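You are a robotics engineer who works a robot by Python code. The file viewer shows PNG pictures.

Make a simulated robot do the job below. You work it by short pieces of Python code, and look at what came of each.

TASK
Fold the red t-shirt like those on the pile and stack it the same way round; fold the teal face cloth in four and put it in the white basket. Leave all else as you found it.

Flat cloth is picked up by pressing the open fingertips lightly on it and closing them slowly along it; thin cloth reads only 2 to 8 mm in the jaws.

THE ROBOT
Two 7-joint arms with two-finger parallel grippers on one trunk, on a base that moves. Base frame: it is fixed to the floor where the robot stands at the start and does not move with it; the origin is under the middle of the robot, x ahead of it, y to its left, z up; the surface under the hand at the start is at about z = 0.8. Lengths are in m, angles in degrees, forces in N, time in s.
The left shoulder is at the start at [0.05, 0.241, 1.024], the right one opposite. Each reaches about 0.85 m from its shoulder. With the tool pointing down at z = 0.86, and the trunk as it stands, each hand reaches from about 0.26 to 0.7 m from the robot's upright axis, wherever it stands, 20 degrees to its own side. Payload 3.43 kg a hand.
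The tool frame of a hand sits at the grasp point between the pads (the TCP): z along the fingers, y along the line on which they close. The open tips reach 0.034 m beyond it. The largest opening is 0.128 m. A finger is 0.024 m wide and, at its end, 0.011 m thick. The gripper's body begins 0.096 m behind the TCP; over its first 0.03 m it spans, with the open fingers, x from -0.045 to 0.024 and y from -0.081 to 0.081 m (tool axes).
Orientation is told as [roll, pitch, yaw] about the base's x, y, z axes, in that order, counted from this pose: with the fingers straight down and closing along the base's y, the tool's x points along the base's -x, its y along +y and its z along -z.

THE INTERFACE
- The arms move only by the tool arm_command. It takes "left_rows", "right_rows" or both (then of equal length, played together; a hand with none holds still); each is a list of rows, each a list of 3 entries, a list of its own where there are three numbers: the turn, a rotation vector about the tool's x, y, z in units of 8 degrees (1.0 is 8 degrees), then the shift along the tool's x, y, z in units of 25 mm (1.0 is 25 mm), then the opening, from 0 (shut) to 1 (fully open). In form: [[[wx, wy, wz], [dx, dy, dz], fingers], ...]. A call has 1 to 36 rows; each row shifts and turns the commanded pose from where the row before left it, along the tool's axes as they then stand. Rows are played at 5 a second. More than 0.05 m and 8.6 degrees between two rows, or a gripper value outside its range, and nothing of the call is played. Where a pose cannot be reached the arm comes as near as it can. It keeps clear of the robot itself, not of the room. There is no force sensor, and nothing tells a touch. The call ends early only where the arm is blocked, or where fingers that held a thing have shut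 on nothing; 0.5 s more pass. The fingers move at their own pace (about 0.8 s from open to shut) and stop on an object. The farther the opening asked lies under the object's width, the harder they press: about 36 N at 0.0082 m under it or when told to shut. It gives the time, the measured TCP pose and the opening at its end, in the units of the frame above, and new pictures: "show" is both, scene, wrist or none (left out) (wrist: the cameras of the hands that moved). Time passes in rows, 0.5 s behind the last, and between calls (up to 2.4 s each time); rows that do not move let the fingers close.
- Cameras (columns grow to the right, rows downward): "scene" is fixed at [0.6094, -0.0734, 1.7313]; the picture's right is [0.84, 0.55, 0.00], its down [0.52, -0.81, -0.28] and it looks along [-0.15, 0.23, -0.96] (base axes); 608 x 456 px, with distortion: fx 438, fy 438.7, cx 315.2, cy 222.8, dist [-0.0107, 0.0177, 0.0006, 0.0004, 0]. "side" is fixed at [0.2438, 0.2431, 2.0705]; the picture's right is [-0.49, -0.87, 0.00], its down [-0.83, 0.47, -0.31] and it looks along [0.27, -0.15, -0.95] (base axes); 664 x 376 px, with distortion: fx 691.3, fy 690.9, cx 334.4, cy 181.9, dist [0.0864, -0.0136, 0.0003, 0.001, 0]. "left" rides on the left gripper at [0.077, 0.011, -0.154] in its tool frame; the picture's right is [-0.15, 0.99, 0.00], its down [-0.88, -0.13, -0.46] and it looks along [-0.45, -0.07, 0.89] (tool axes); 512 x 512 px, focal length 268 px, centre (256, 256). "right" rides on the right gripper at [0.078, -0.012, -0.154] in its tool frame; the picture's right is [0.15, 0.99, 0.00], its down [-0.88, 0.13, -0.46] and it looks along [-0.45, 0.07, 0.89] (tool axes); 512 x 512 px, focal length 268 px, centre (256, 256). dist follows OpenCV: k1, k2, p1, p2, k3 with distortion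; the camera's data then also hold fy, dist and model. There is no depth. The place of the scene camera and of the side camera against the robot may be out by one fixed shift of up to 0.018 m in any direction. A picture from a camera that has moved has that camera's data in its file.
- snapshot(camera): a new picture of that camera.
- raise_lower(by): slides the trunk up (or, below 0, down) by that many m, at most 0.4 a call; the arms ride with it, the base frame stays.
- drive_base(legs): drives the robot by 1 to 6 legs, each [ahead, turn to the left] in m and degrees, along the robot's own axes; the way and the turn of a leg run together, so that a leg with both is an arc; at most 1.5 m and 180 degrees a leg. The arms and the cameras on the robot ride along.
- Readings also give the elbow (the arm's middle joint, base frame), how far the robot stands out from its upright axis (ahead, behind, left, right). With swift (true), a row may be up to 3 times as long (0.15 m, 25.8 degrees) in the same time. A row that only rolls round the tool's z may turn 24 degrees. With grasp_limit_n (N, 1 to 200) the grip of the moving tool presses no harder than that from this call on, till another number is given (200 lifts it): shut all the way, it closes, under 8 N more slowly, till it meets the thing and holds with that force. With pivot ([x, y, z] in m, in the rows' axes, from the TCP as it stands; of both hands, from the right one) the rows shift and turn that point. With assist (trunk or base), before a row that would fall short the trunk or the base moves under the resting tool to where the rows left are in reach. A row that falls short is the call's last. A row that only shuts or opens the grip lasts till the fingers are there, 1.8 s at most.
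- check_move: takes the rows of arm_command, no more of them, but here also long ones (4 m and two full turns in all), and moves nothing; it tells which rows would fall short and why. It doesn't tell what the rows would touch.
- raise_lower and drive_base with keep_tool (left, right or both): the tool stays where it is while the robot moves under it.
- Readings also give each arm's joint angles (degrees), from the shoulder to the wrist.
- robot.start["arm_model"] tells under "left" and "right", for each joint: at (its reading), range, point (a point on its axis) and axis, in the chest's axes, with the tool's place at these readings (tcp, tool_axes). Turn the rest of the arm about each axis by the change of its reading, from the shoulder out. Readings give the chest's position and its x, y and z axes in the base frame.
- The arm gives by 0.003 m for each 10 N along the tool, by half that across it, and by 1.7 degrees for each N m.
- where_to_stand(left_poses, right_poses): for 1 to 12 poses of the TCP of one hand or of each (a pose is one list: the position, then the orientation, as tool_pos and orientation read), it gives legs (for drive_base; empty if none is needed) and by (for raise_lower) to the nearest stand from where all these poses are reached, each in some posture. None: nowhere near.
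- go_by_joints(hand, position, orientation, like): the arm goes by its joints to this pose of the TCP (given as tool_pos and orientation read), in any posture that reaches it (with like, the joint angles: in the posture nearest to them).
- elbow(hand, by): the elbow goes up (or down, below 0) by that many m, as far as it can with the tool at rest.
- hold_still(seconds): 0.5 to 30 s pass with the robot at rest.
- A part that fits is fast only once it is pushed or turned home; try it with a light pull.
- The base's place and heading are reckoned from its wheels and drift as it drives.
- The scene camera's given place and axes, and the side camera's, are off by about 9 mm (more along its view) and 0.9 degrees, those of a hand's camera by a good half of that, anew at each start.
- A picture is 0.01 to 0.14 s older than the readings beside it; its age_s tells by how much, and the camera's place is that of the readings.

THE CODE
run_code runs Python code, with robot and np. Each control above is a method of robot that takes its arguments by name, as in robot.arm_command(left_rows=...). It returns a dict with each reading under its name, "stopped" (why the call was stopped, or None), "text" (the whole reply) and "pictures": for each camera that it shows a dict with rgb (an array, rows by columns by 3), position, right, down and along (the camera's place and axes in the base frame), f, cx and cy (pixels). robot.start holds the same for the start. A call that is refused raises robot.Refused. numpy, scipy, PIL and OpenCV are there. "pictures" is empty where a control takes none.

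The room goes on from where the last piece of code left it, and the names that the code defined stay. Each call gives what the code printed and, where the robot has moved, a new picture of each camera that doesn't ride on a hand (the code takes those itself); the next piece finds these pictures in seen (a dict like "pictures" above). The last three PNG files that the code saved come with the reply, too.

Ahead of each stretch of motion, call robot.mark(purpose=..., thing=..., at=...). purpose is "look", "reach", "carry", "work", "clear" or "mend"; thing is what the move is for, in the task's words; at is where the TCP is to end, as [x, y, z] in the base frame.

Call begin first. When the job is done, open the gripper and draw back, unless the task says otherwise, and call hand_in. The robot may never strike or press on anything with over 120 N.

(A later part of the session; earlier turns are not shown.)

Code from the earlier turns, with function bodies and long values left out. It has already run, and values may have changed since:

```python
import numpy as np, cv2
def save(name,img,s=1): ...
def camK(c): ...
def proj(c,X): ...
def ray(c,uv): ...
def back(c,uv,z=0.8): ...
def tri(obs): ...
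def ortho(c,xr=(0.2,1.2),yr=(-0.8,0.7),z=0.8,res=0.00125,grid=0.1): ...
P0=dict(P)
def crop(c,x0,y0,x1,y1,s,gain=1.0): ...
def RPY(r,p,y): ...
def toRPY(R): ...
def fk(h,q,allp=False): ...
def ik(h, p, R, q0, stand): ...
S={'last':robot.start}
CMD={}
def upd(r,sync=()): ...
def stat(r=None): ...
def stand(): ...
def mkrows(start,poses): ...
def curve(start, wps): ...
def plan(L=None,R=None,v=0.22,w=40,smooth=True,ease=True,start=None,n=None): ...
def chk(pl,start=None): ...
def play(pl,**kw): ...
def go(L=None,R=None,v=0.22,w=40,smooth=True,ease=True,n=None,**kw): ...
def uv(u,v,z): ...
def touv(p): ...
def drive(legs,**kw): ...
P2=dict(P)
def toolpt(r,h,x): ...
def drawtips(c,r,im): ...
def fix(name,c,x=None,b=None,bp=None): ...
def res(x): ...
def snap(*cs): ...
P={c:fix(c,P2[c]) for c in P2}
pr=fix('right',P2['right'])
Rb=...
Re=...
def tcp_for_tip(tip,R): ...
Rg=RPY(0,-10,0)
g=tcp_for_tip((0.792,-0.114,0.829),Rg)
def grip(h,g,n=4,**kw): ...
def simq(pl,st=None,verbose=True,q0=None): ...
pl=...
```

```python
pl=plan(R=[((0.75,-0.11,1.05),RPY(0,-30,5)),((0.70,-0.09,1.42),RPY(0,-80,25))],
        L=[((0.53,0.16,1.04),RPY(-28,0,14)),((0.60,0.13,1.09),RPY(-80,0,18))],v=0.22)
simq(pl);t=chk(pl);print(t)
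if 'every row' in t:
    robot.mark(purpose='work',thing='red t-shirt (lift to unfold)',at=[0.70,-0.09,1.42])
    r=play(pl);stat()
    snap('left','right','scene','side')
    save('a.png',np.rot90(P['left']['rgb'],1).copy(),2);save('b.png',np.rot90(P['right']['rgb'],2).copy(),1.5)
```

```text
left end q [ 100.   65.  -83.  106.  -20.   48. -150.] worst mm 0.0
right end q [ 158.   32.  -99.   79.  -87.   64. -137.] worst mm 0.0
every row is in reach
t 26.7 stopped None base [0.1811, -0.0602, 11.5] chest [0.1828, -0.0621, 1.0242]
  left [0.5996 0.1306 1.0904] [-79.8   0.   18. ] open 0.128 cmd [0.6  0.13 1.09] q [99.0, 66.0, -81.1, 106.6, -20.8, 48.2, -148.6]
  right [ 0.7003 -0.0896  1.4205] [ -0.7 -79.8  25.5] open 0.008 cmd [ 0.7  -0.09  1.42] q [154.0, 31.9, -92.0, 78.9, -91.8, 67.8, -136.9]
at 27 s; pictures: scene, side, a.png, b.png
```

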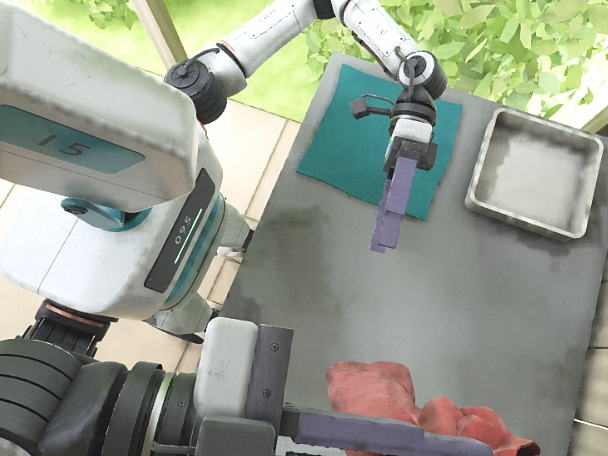

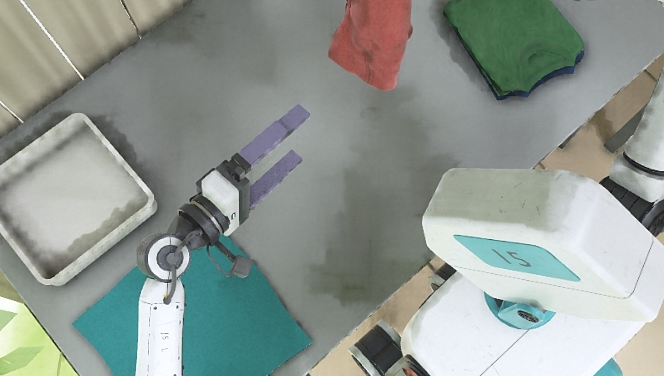

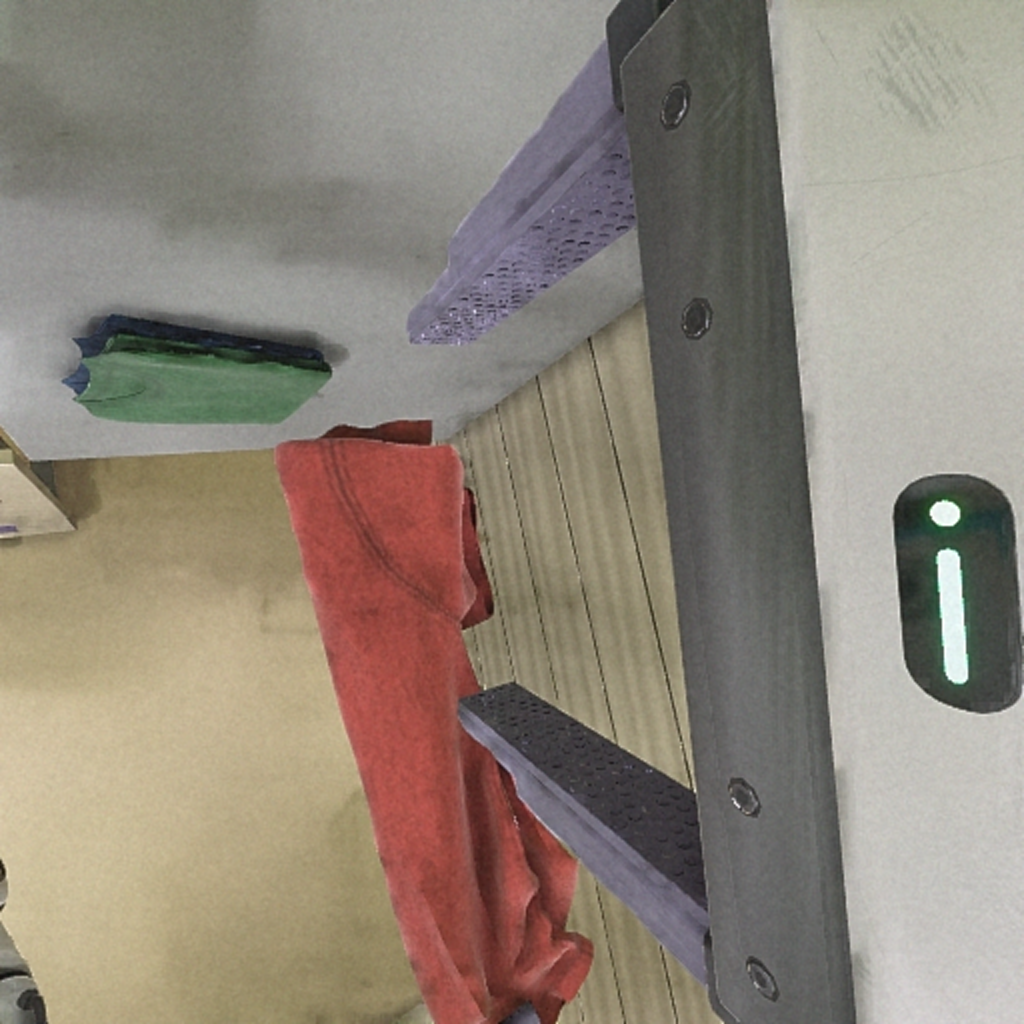

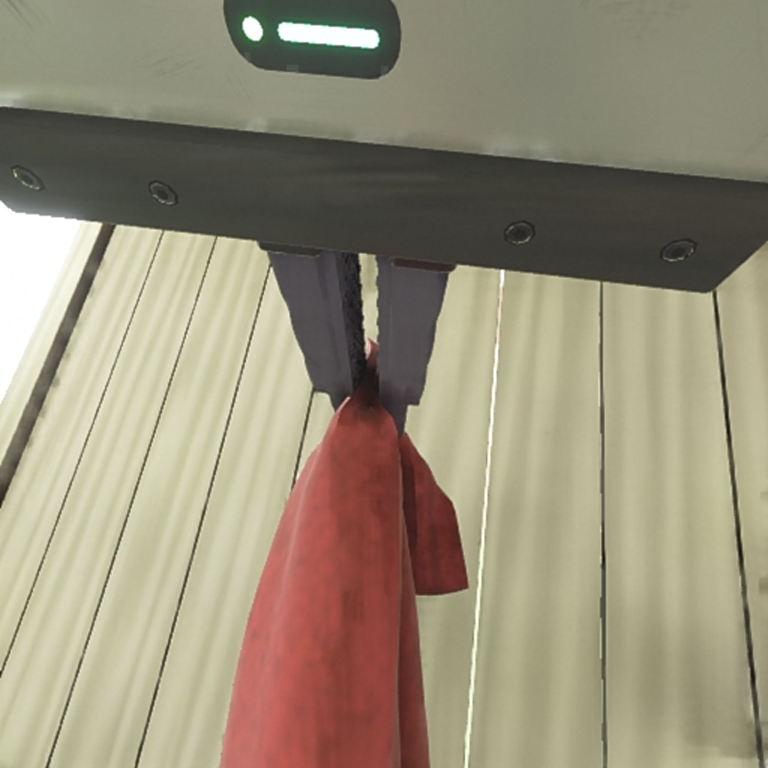

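```python
snap('left','scene','side')
P3=dict(P)
im=np.rot90(crop(P['left'],0,110,330,330,4,1.25),-1).copy()
save('a.png',im)
save('b.png',crop(P['side'],300,0,450,110,7,1.2))
save('c.png',crop(P['scene'],300,330,560,456,5,1.1))
```

```text
at 30 s; pictures: a.png, b.png, c.png
```

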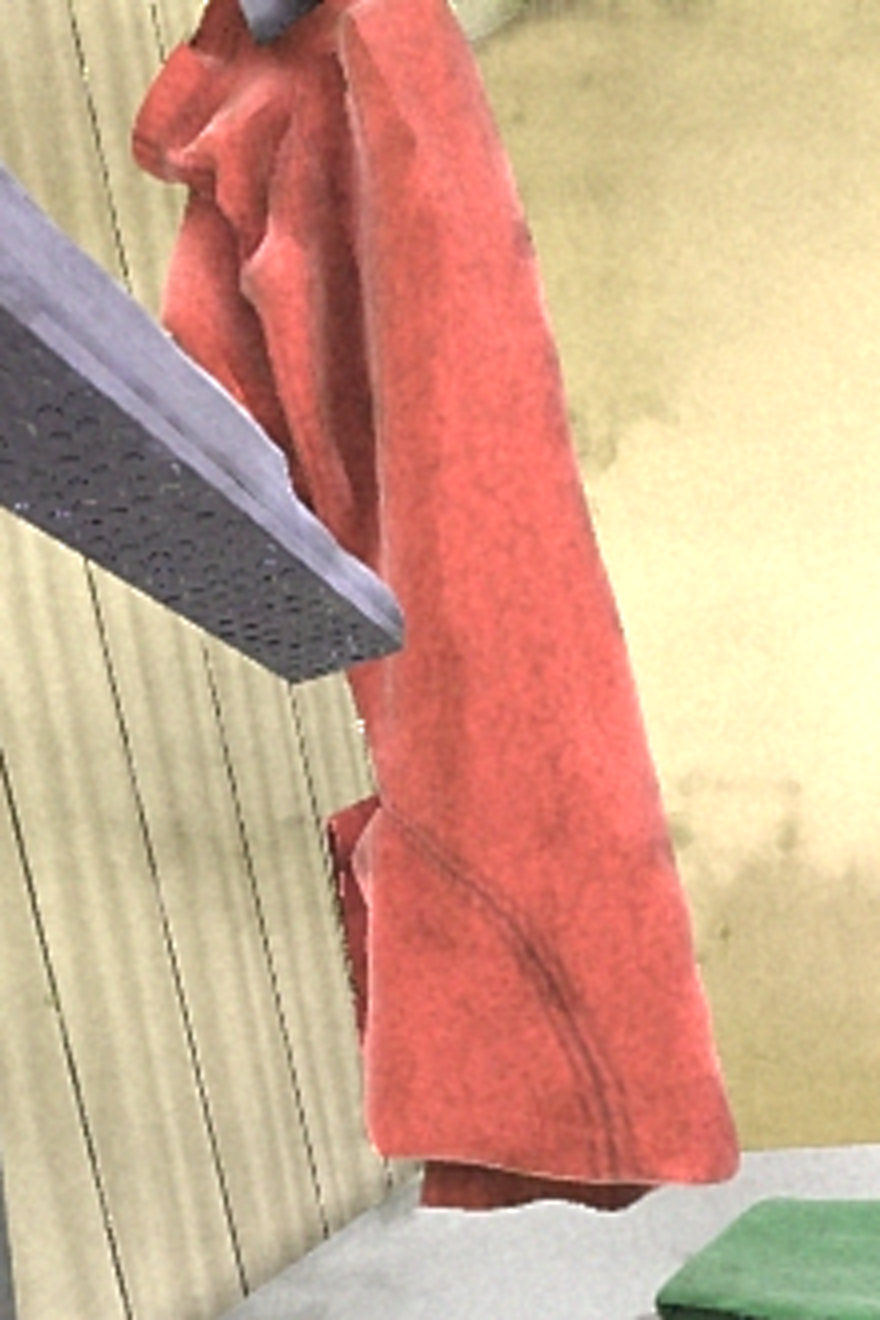

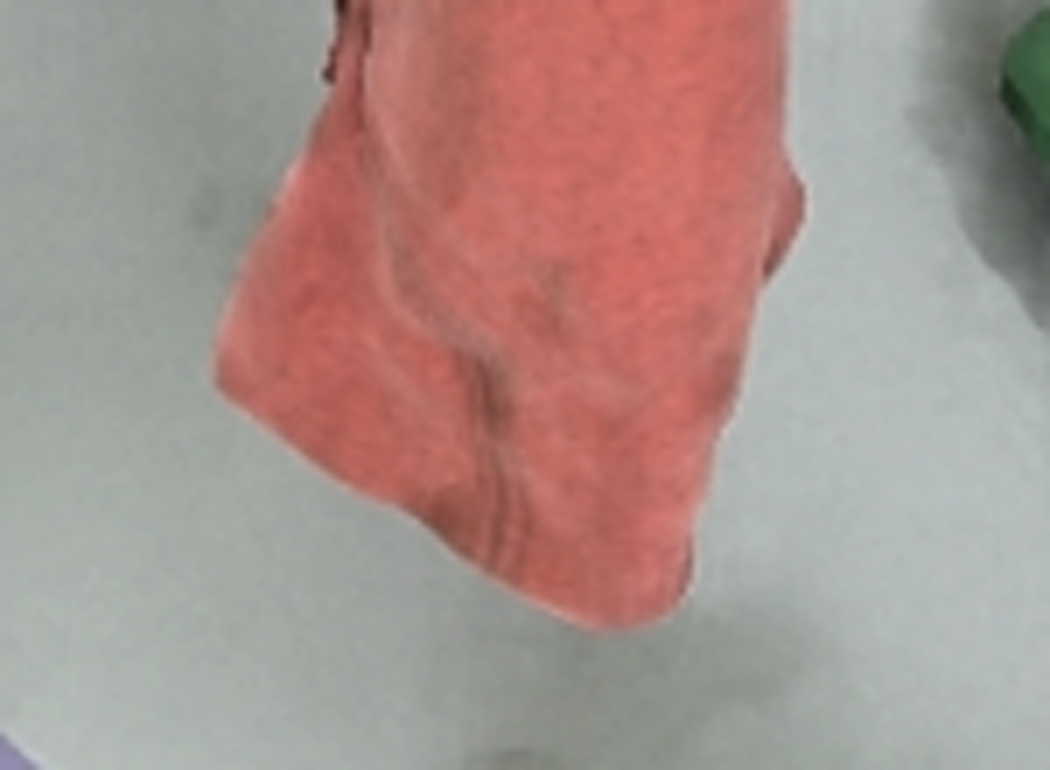

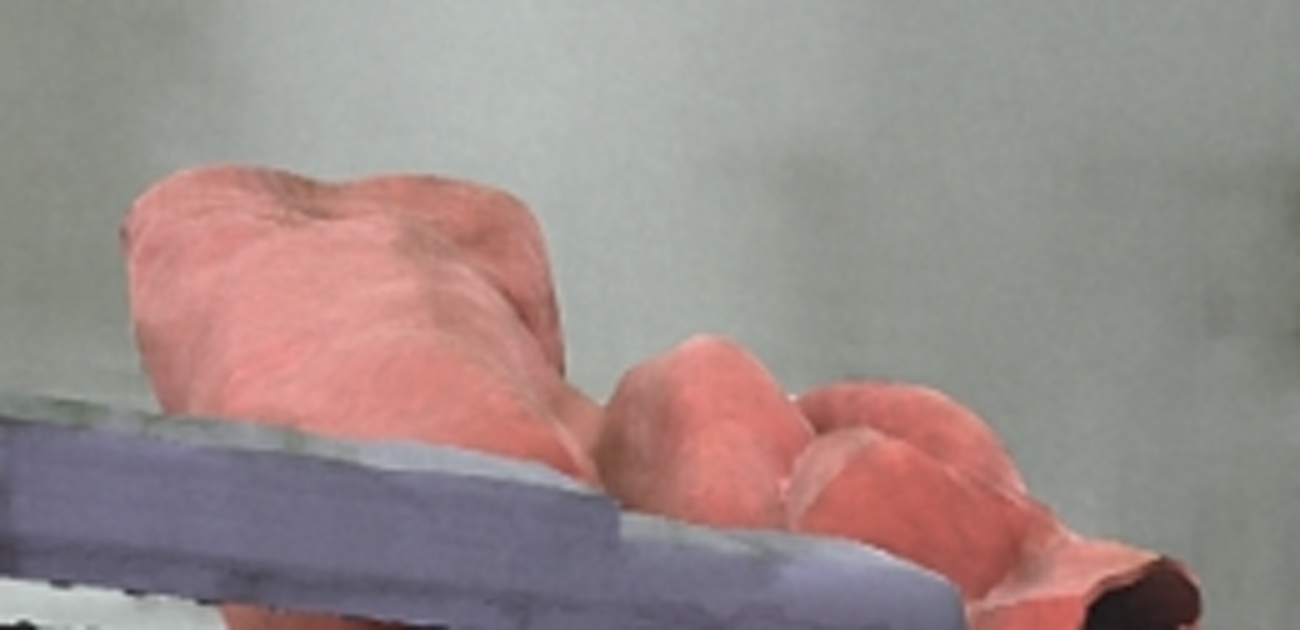

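```python
def L3(c,r): return (r/4,110+(879-c)/4)
def S3(c,r): return (300+c/7,r/7)
def C3(c,r): return (300+c/5,330+r/5)
print('A',tri([(P['left'],L3(620,1180)),(P['side'],S3(500,580))]))
print('B',tri([(P['left'],L3(738,1172)),(P['side'],S3(670,615))]))
print('C',tri([(P['left'],L3(378,1152)),(P['side'],S3(217,385))]))
print('armpit',tri([(P['left'],L3(385,810)),(P['side'],S3(362,120))]))
print('seam mid',tri([(P['left'],L3(555,990)),(P['side'],S3(490,390))]))
for z in (0.93,0.96):
    print(z,back(P['scene'],[C3(125,232),C3(150,190),C3(220,165),C3(330,180),C3(500,190),C3(545,240),C3(565,380)],z))
print(back(P['side'],[S3(690,560),S3(805,205),S3(765,280)],0.93))
p,D=ray(P['left'],[L3(425,1205),L3(620,1208),L3(332,820)])
for y in (-0.1,-0.15,-0.2): print(y,p+D*((y-p[1])/D[:,1])[:,None])
```

```text
A (array([ 0.66476197, -0.06375344,  0.99627668]), [0.0009302660506344433, 0.0009302660506342844])
B (array([ 0.6393259 , -0.0966474 ,  0.98878614]), [0.0010717090779207798, 0.0010717090779208062])
C (array([ 0.73358805, -0.02481708,  1.01806626]), [0.0007360590367275333, 0.0007360590367274776])
armpit (array([ 0.7196459 , -0.05243358,  1.13468325]), [0.0008485827954119721, 0.0008485827954120913])
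seam mid (array([ 0.67930894, -0.06753913,  1.06240564]), [0.0023558046253477484, 0.002355804625347681])
0.93 [[ 0.64287701 -0.09923562  0.93      ]
 [ 0.64275019 -0.08318401  0.93      ]
 [ 0.65849904 -0.06330212  0.93      ]
 [ 0.69258036 -0.04703572  0.93      ]
 [ 0.74283815 -0.01834522  0.93      ]
 [ 0.76362439 -0.02402975  0.93      ]
 [ 0.79091874 -0.05875318  0.93      ]]
0.96 [[ 0.64168701 -0.09803514  0.96      ]
 [ 0.64156504 -0.08259578  0.96      ]
 [ 0.65671317 -0.06347225  0.96      ]
 [ 0.68949454 -0.0478263   0.96      ]
 [ 0.73783535 -0.02023014  0.96      ]
 [ 0.75782874 -0.02569784  0.96      ]
 [ 0.784082   -0.05909682  0.96      ]]
[[ 0.67275897 -0.12701927  0.93      ]
 [ 0.74502124 -0.20497839  0.93      ]
 [ 0.73152476 -0.18472725  0.93      ]]
-0.1 [[ 0.78019163 -0.1         0.97064877]
 [ 0.68678437 -0.1         0.97283423]
 [ 0.78712297 -0.1         1.14214653]]
-0.15 [[ 0.82261582 -0.15        0.95171425]
 [ 0.71589196 -0.15        0.95421127]
 [ 0.83053533 -0.15        1.14766159]]
-0.2 [[ 0.86504002 -0.2         0.93277973]
 [ 0.74499954 -0.2         0.93558832]
 [ 0.87394769 -0.2         1.15317665]]
at 30 s; pictures: none, as the robot has not moved
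```

```python
pl=plan(R=[((0.74,-0.08,1.42),RPY(0,-80,23)),((0.775,-0.07,1.42),RPY(0,-80,20))],
        L=[((0.60,0.06,1.06),RPY(-35,-30,0)),((0.615,-0.045,1.045),RPY(0,-60,-12))],v=0.2)
simq(pl);t=chk(pl);print(t)
if 'every row' in t:
    robot.mark(purpose='reach',thing='shoulder of the red t-shirt',at=[0.70,-0.07,1.02])
    r=play(pl);stat()
    snap('left','scene','side')
    save('a.png',np.rot90(P['left']['rgb'],2).copy(),2)
```

```text
left end q [ 139.   14. -101.  122. -111.   65.  -80.] worst mm 0.0
right end q [ 149.   23.  -96.   65.  -96.   63. -139.] worst mm 0.0
every row is in reach
t 33.8 stopped None base [0.1811, -0.0602, 11.5] chest [0.1828, -0.062, 1.0241]
  left [ 0.6153 -0.045   1.0455] [  0.2 -60.1 -12.1] open 0.128 cmd [ 0.615 -0.045  1.045] q [143.5, 13.5, -104.2, 122.7, -110.0, 61.1, -78.7]
  right [ 0.7756 -0.0695  1.4195] [ -0.1 -80.1  20.2] open 0.008 cmd [ 0.775 -0.07   1.42 ] q [148.1, 23.1, -95.0, 65.2, -96.6, 63.6, -138.8]
at 34 s; pictures: scene, side, a.png
```

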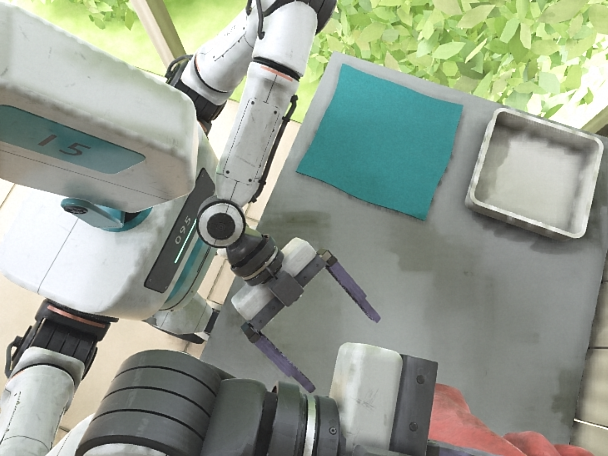

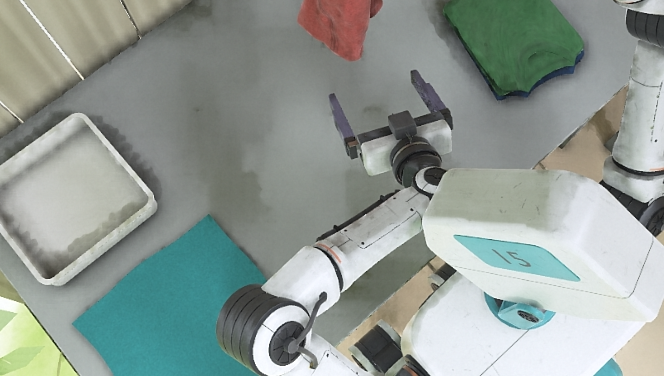

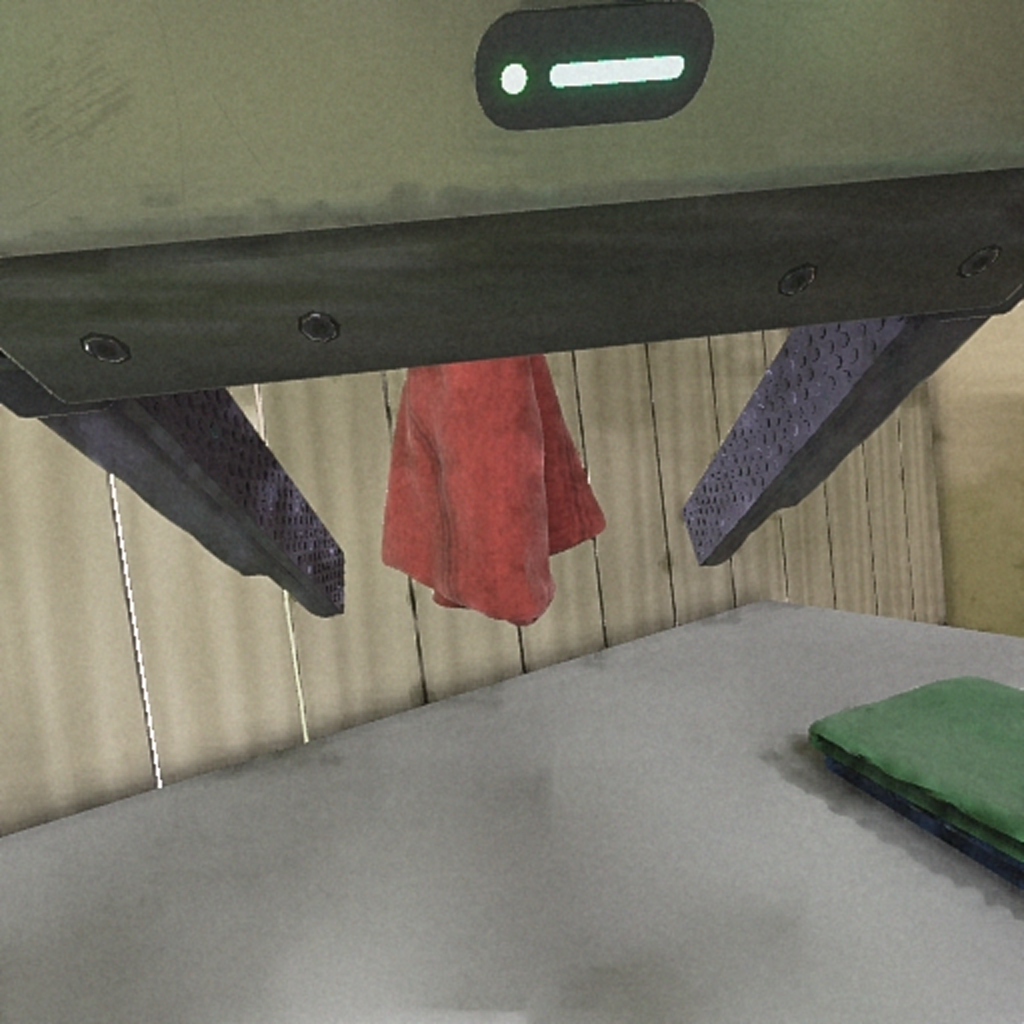

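```python
snap('left','scene','side')
P4=dict(P)
save('a.png',np.rot90(crop(P['left'],190,180,340,340,7,1.5),2).copy())
save('b.png',crop(P['side'],280,0,400,80,8,1.2))
```

```text
at 36 s; pictures: a.png, b.png
```

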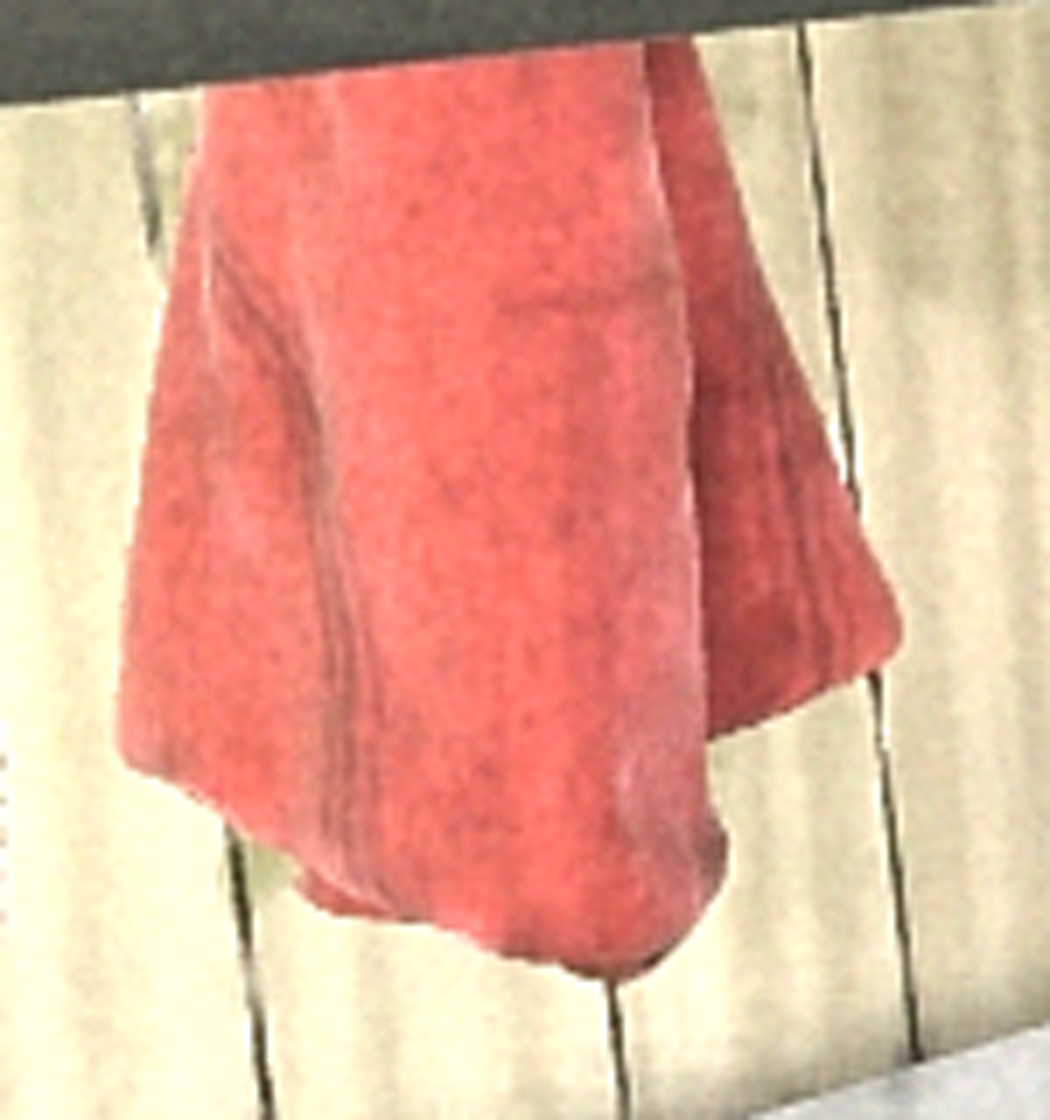

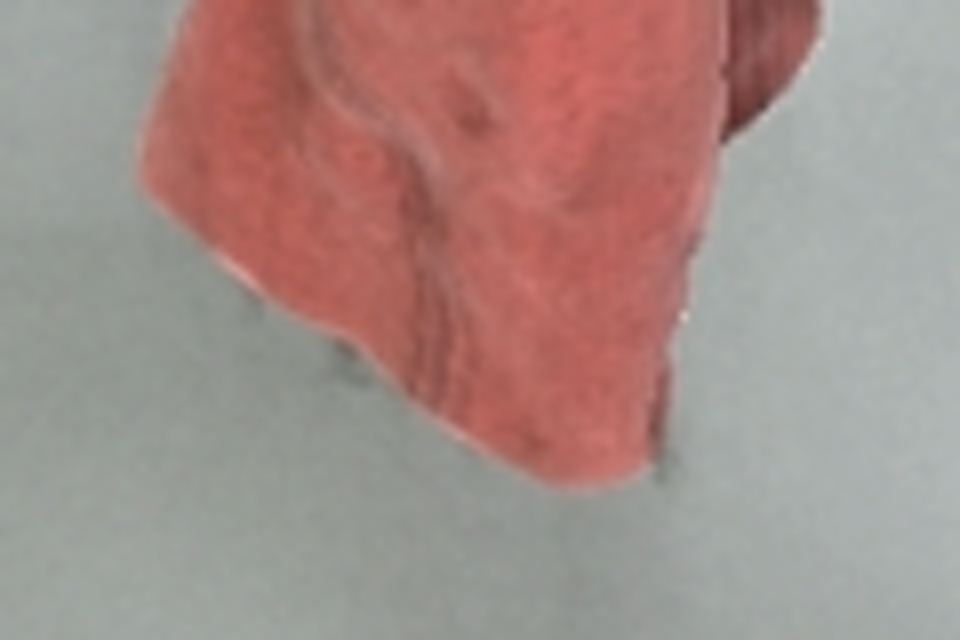

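```python
def L4(c,r): return (190+(1049-c)/7,180+(1119-r)/7)
def S4(c,r): return (280+c/8,r/8)
print('A',tri([(P['left'],L4(385,905)),(P['side'],S4(435,412))]))
print('B',tri([(P['left'],L4(620,980)),(P['side'],S4(595,490))]))
print('B2',tri([(P['left'],L4(727,860)),(P['side'],S4(670,385))]))
print('C',tri([(P['left'],L4(120,755)),(P['side'],S4(140,180))]))
print('D',tri([(P['left'],L4(902,640)),(P['side'],S4(822,25))]))
print('A2',tri([(P['left'],L4(835,688)),(P['side'],S4(765,110))]))
```

```text
A (array([ 0.74758049, -0.03866808,  0.99586156]), [0.0004355164027977246, 0.0004355164027977442])
B (array([ 0.71969071, -0.06503135,  0.98389408]), [0.0029932786065591474, 0.0029932786065591578])
B2 (array([ 0.72727816, -0.08700848,  0.99703437]), [0.0025202051594949613, 0.0025202051594950146])
C (array([ 0.81453829, -0.00415025,  1.01913304]), [0.0005558462567364741, 0.000555846256736539])
D (array([ 0.7743824 , -0.14646314,  1.02167537]), [0.0009966406580091513, 0.0009966406580091825])
A2 (array([ 0.76557976, -0.12796647,  1.0159903 ]), [0.0007642256294325329, 0.0007642256294327334])
at 36 s; pictures: none, as the robot has not moved
```

```python
Rg=RPY(0,-62,-6)
g=tcp_for_tip((0.742,-0.067,1.000),Rg)
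r=go(L=[(g-Rg[:,2]*0.045,Rg,0.66),(g,Rg,0.62)],v=[0.15,0.1])
robot.mark(purpose='work',thing='shoulder of the red t-shirt',at=list(g))
r=grip('left',0.0,1);stat()
snap('left')
save('a.png',np.rot90(P['left']['rgb'],2).copy(),2)
```

```text
t 39.3 stopped None base [0.1811, -0.0602, 11.5] chest [0.1828, -0.0621, 1.0241]
  left [ 0.7124 -0.0632  1.0161] [ -0.1 -62.2  -5.8] open 0.0038 cmd [ 0.7121 -0.0639  1.016 ] q [134.7, 1.9, -111.8, 104.5, -118.0, 59.3, -76.8]
  right [ 0.7755 -0.0696  1.4195] [ -0.1 -80.2  20.1] open 0.008 cmd [ 0.775 -0.07   1.42 ] q [148.2, 23.1, -95.0, 65.2, -96.6, 63.5, -138.8]
at 40 s; pictures: scene, side, a.png
```

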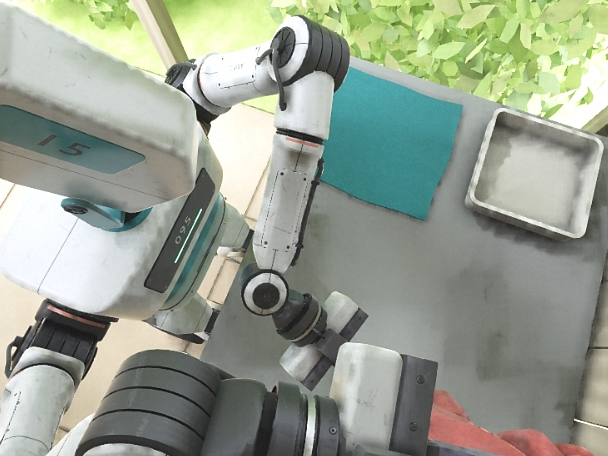

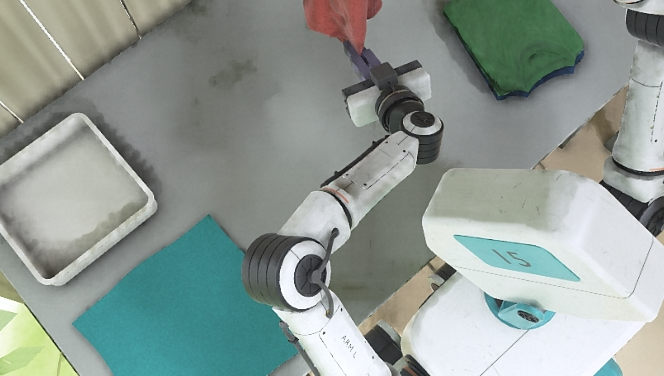

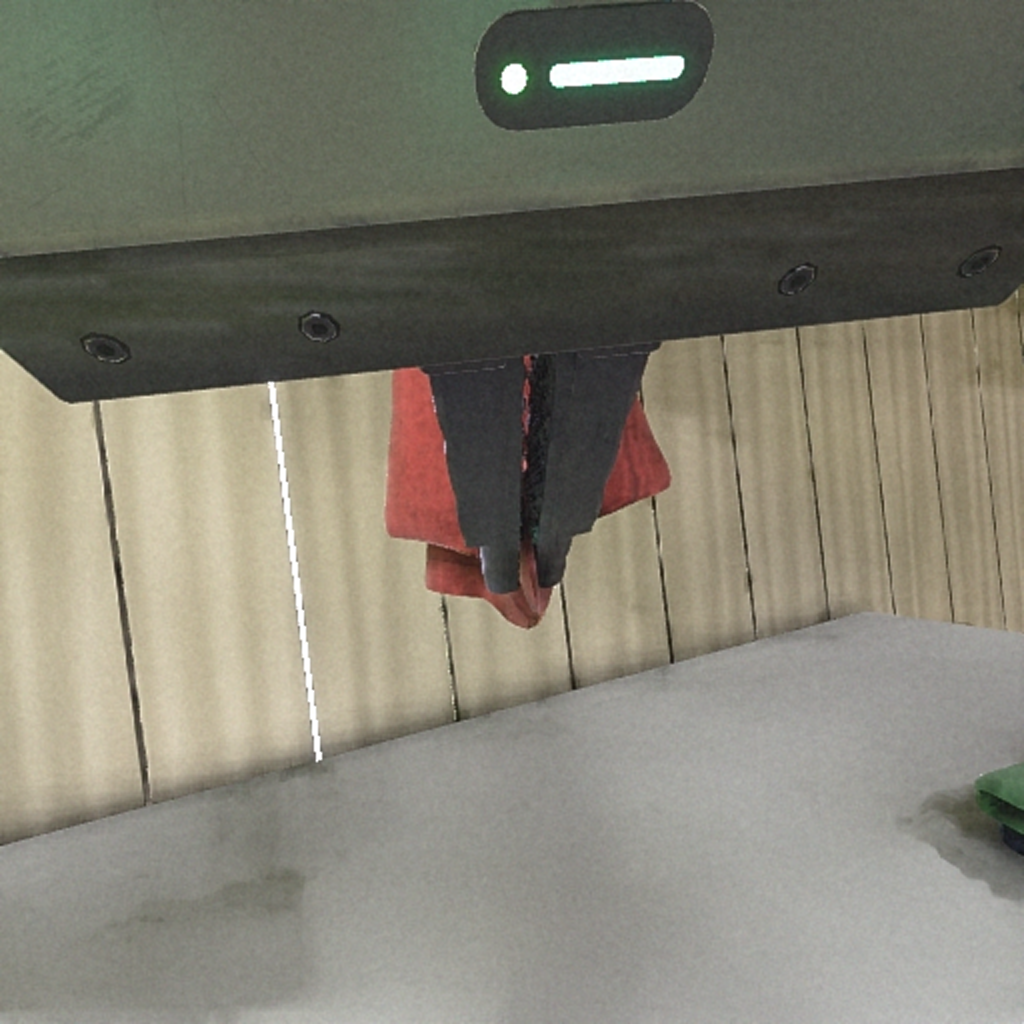

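```python
pl=plan(R=[((0.85,-0.17,1.30),RPY(0,-72,20)),((0.86,-0.22,1.08),RPY(0,-55,15))],
        L=[((0.69,-0.04,1.05),RPY(0,-50,-4)),((0.67,-0.01,1.14),RPY(0,-30,0))],v=0.22)
simq(pl);t=chk(pl);print(t)
st={h:list(pl[h][-1]) for h in pl}
pl2=plan(R=[((0.80,-0.27,1.08),RPY(15,-45,15),0.8),((0.62,-0.27,1.05),RPY(50,-25,10),0.8)],
        L=[((0.665,-0.005,1.18),RPY(0,-27,0)),((0.66,0.0,1.22),RPY(0,-25,0))],v=0.22,start=st)
full={h:pl[h]+pl2[h] for h in pl};simq(full);t2=chk(full);print(t2)
if 'every row' in t2:
    robot.mark(purpose='work',thing='red t-shirt (turn it upright)',at=[0.86,-0.22,1.08])
    play(pl)
    robot.mark(purpose='reach',thing='other shoulder of the red t-shirt',at=[0.62,-0.27,1.05])
    grip('right',0.6,1)
    go(R=[((0.80,-0.27,1.08),RPY(15,-45,15),0.8),((0.62,-0.27,1.05),RPY(50,-25,10),0.8)],
        L=[((0.665,-0.005,1.18),RPY(0,-27,0)),((0.66,0.0,1.22),RPY(0,-25,0))]);stat()
    snap('left','right','scene','side')
    save('a.png',np.rot90(P['right']['rgb'],1).copy(),2);save('b.png',np.rot90(P['left']['rgb'],2).copy(),1.5)
```

```text
left end q [ 138.    3.  -95.   68.  -69.   88. -125.] worst mm 0.0
right end q [ 129.   54. -108.   96. -102.   59. -136.] worst mm 0.0
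every row is in reach
left end q [ 142.   -7.  -93.   39.  -65.  103. -141.] worst mm 0.0
right end q [ 130.   89.  -99.  108.  -41.   79. -162.] worst mm 0.0
every row is in reach
t 45.9 stopped None base [0.1811, -0.0602, 11.5] chest [0.1828, -0.0619, 1.0245]
  left [6.5940e-01 9.0000e-04 1.2206e+00] [  0.1 -25.1  -0.2] open 0.0038 cmd [0.66 0.   1.22] q [142.5, -5.5, -93.9, 41.3, -63.2, 102.7, -140.4]
  right [ 0.6201 -0.2693  1.0501] [ 50.2 -25.2   9.9] open 0.1021 cmd [ 0.62 -0.27  1.05] q [124.8, 89.1, -93.7, 108.7, -41.4, 77.8, -161.9]
at 47 s; pictures: scene, side, a.png, b.png
```

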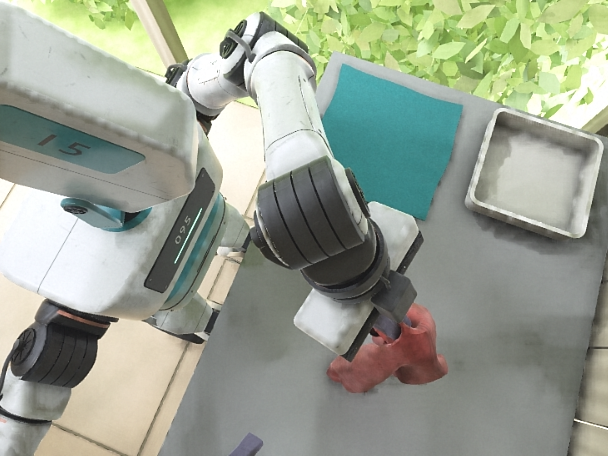

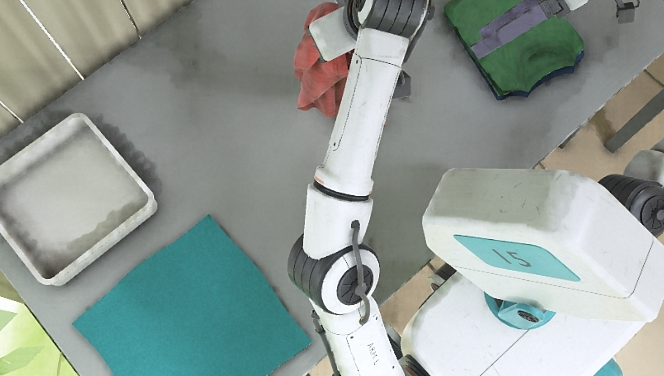

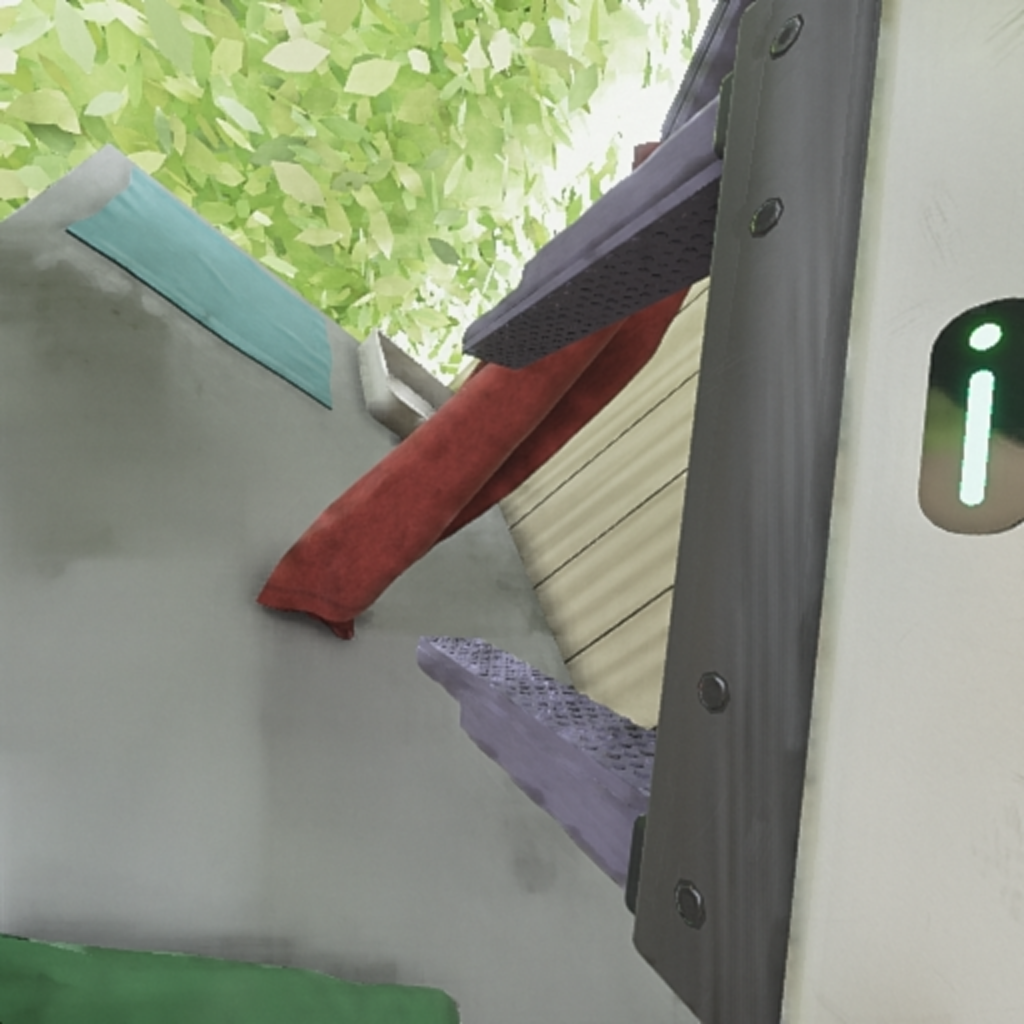

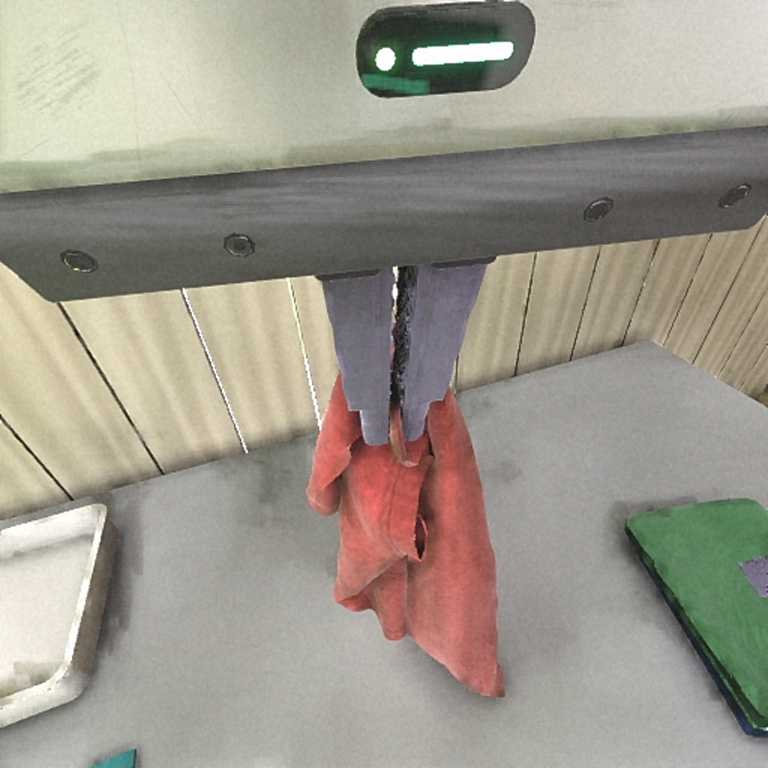

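```python
snap('left','right','scene','side')
P5=dict(P)
save('a.png',np.rot90(crop(P['left'],165,35,320,265,6,1.15),2).copy())
save('b.png',crop(P['side'],280,0,400,130,8,1.2))
save('c.png',crop(P['scene'],310,290,460,410,8,1.2))
```

```text
at 47 s; pictures: a.png, b.png, c.png
```

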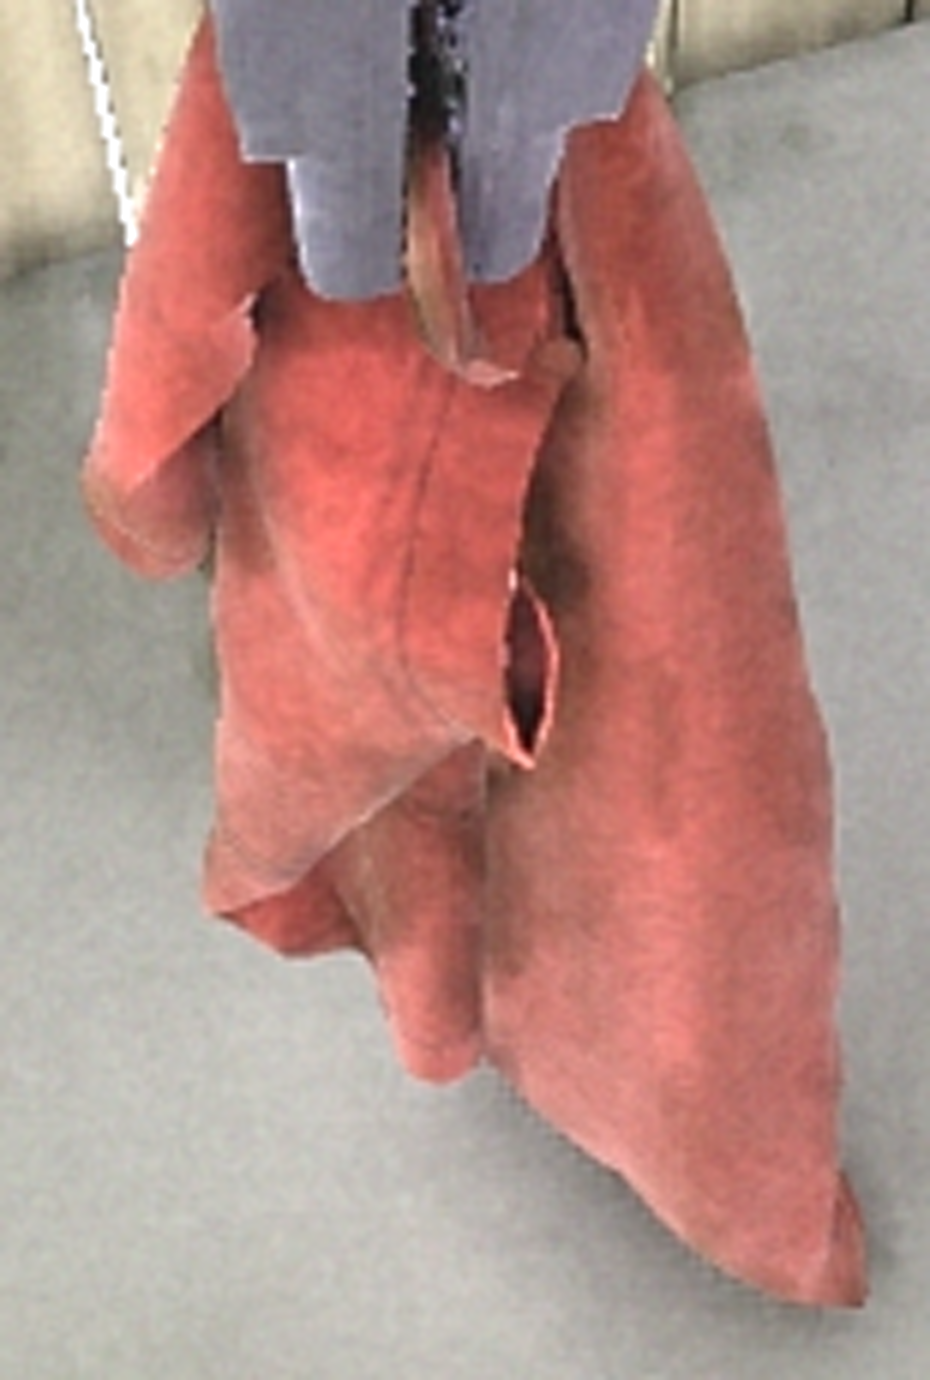

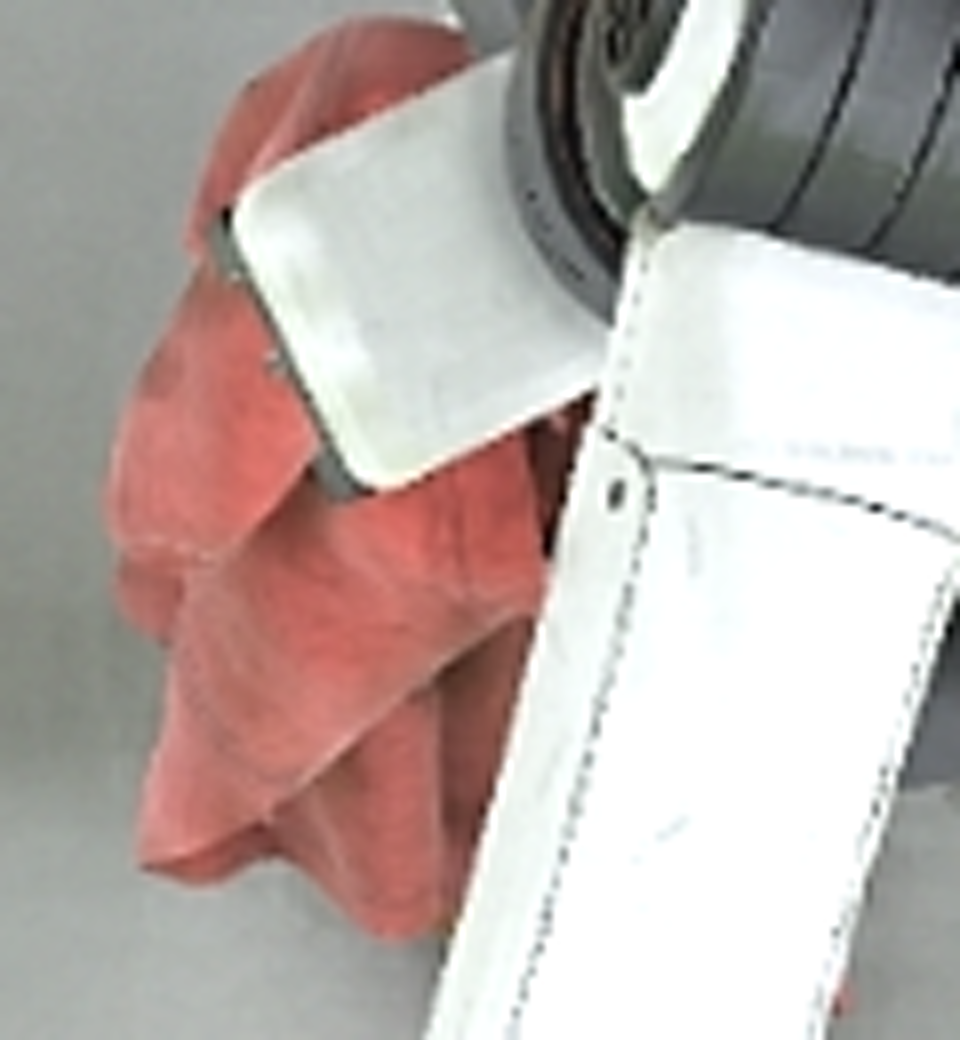

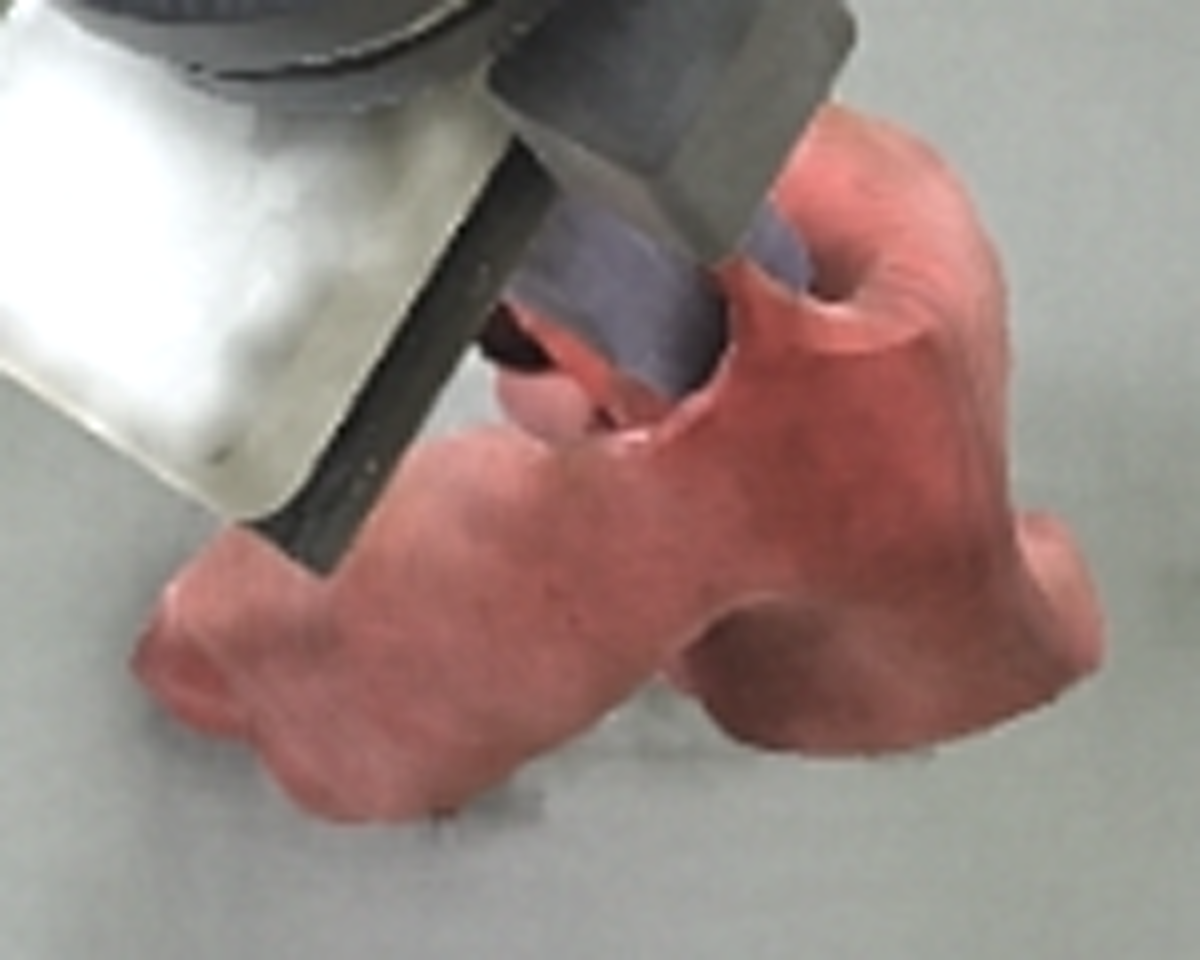

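```python
def L5(c,r): return (165+(929-c)/6,35+(1379-r)/6)
def S5(c,r): return (280+c/8,r/8)
def C5(c,r): return (310+c/8,290+r/8)
E={}
for n,a,b in (('collar base',(465,735),(495,625)),('seam',(290,885),(280,805)),('cuff top',(207,910),(140,862)),('cuff2',(290,955),(200,885)),('lobe',(440,1082),(400,940)),('band',(400,640),(462,570)),('sleeve1',(130,495),(215,555))):
    E[n]=tri([(P['left'],L5(*a)),(P['side'],S5(*b))]);print(n,np.round(E[n][0],3),np.round(E[n][1],4))
print('hem',tri([(P['left'],L5(865,1305)),(P['scene'],C5(135,665))]))
print('collar tip',tri([(P['left'],L5(528,768)),(P['scene'],C5(505,295))]))
im=cv2.resize(P['right']['rgb'],None,fx=2,fy=2,interpolation=cv2.INTER_CUBIC)
for n in E:
    q=proj(P['right'],E[n][0])*2;cv2.circle(im,(int(q[0]),int(q[1])),4,(255,255,0),1)
save('a.png',np.rot90(im,1).copy())
```

```text
collar base [6.540e-01 1.000e-03 1.099e+00] [0.0002 0.0002]
seam [0.684 0.035 0.997] [0.0008 0.0008]
cuff top [0.709 0.057 0.942] [0.0002 0.0002]
cuff2 [0.715 0.042 0.901] [0.0005 0.0005]
lobe [0.68  0.009 0.902] [0.0005 0.0005]
band [0.653 0.008 1.129] [0.0007 0.0007]
sleeve1 [0.679 0.046 1.133] [0.0017 0.0017]
hem (array([ 0.64882215, -0.0970756 ,  0.78844605]), [0.0007475182384137101, 0.0007475182384137639])
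collar tip (array([ 0.65618783, -0.00502158,  1.08676719]), [0.004195699381206746, 0.004195699381206859])
at 47 s; pictures: a.png
```

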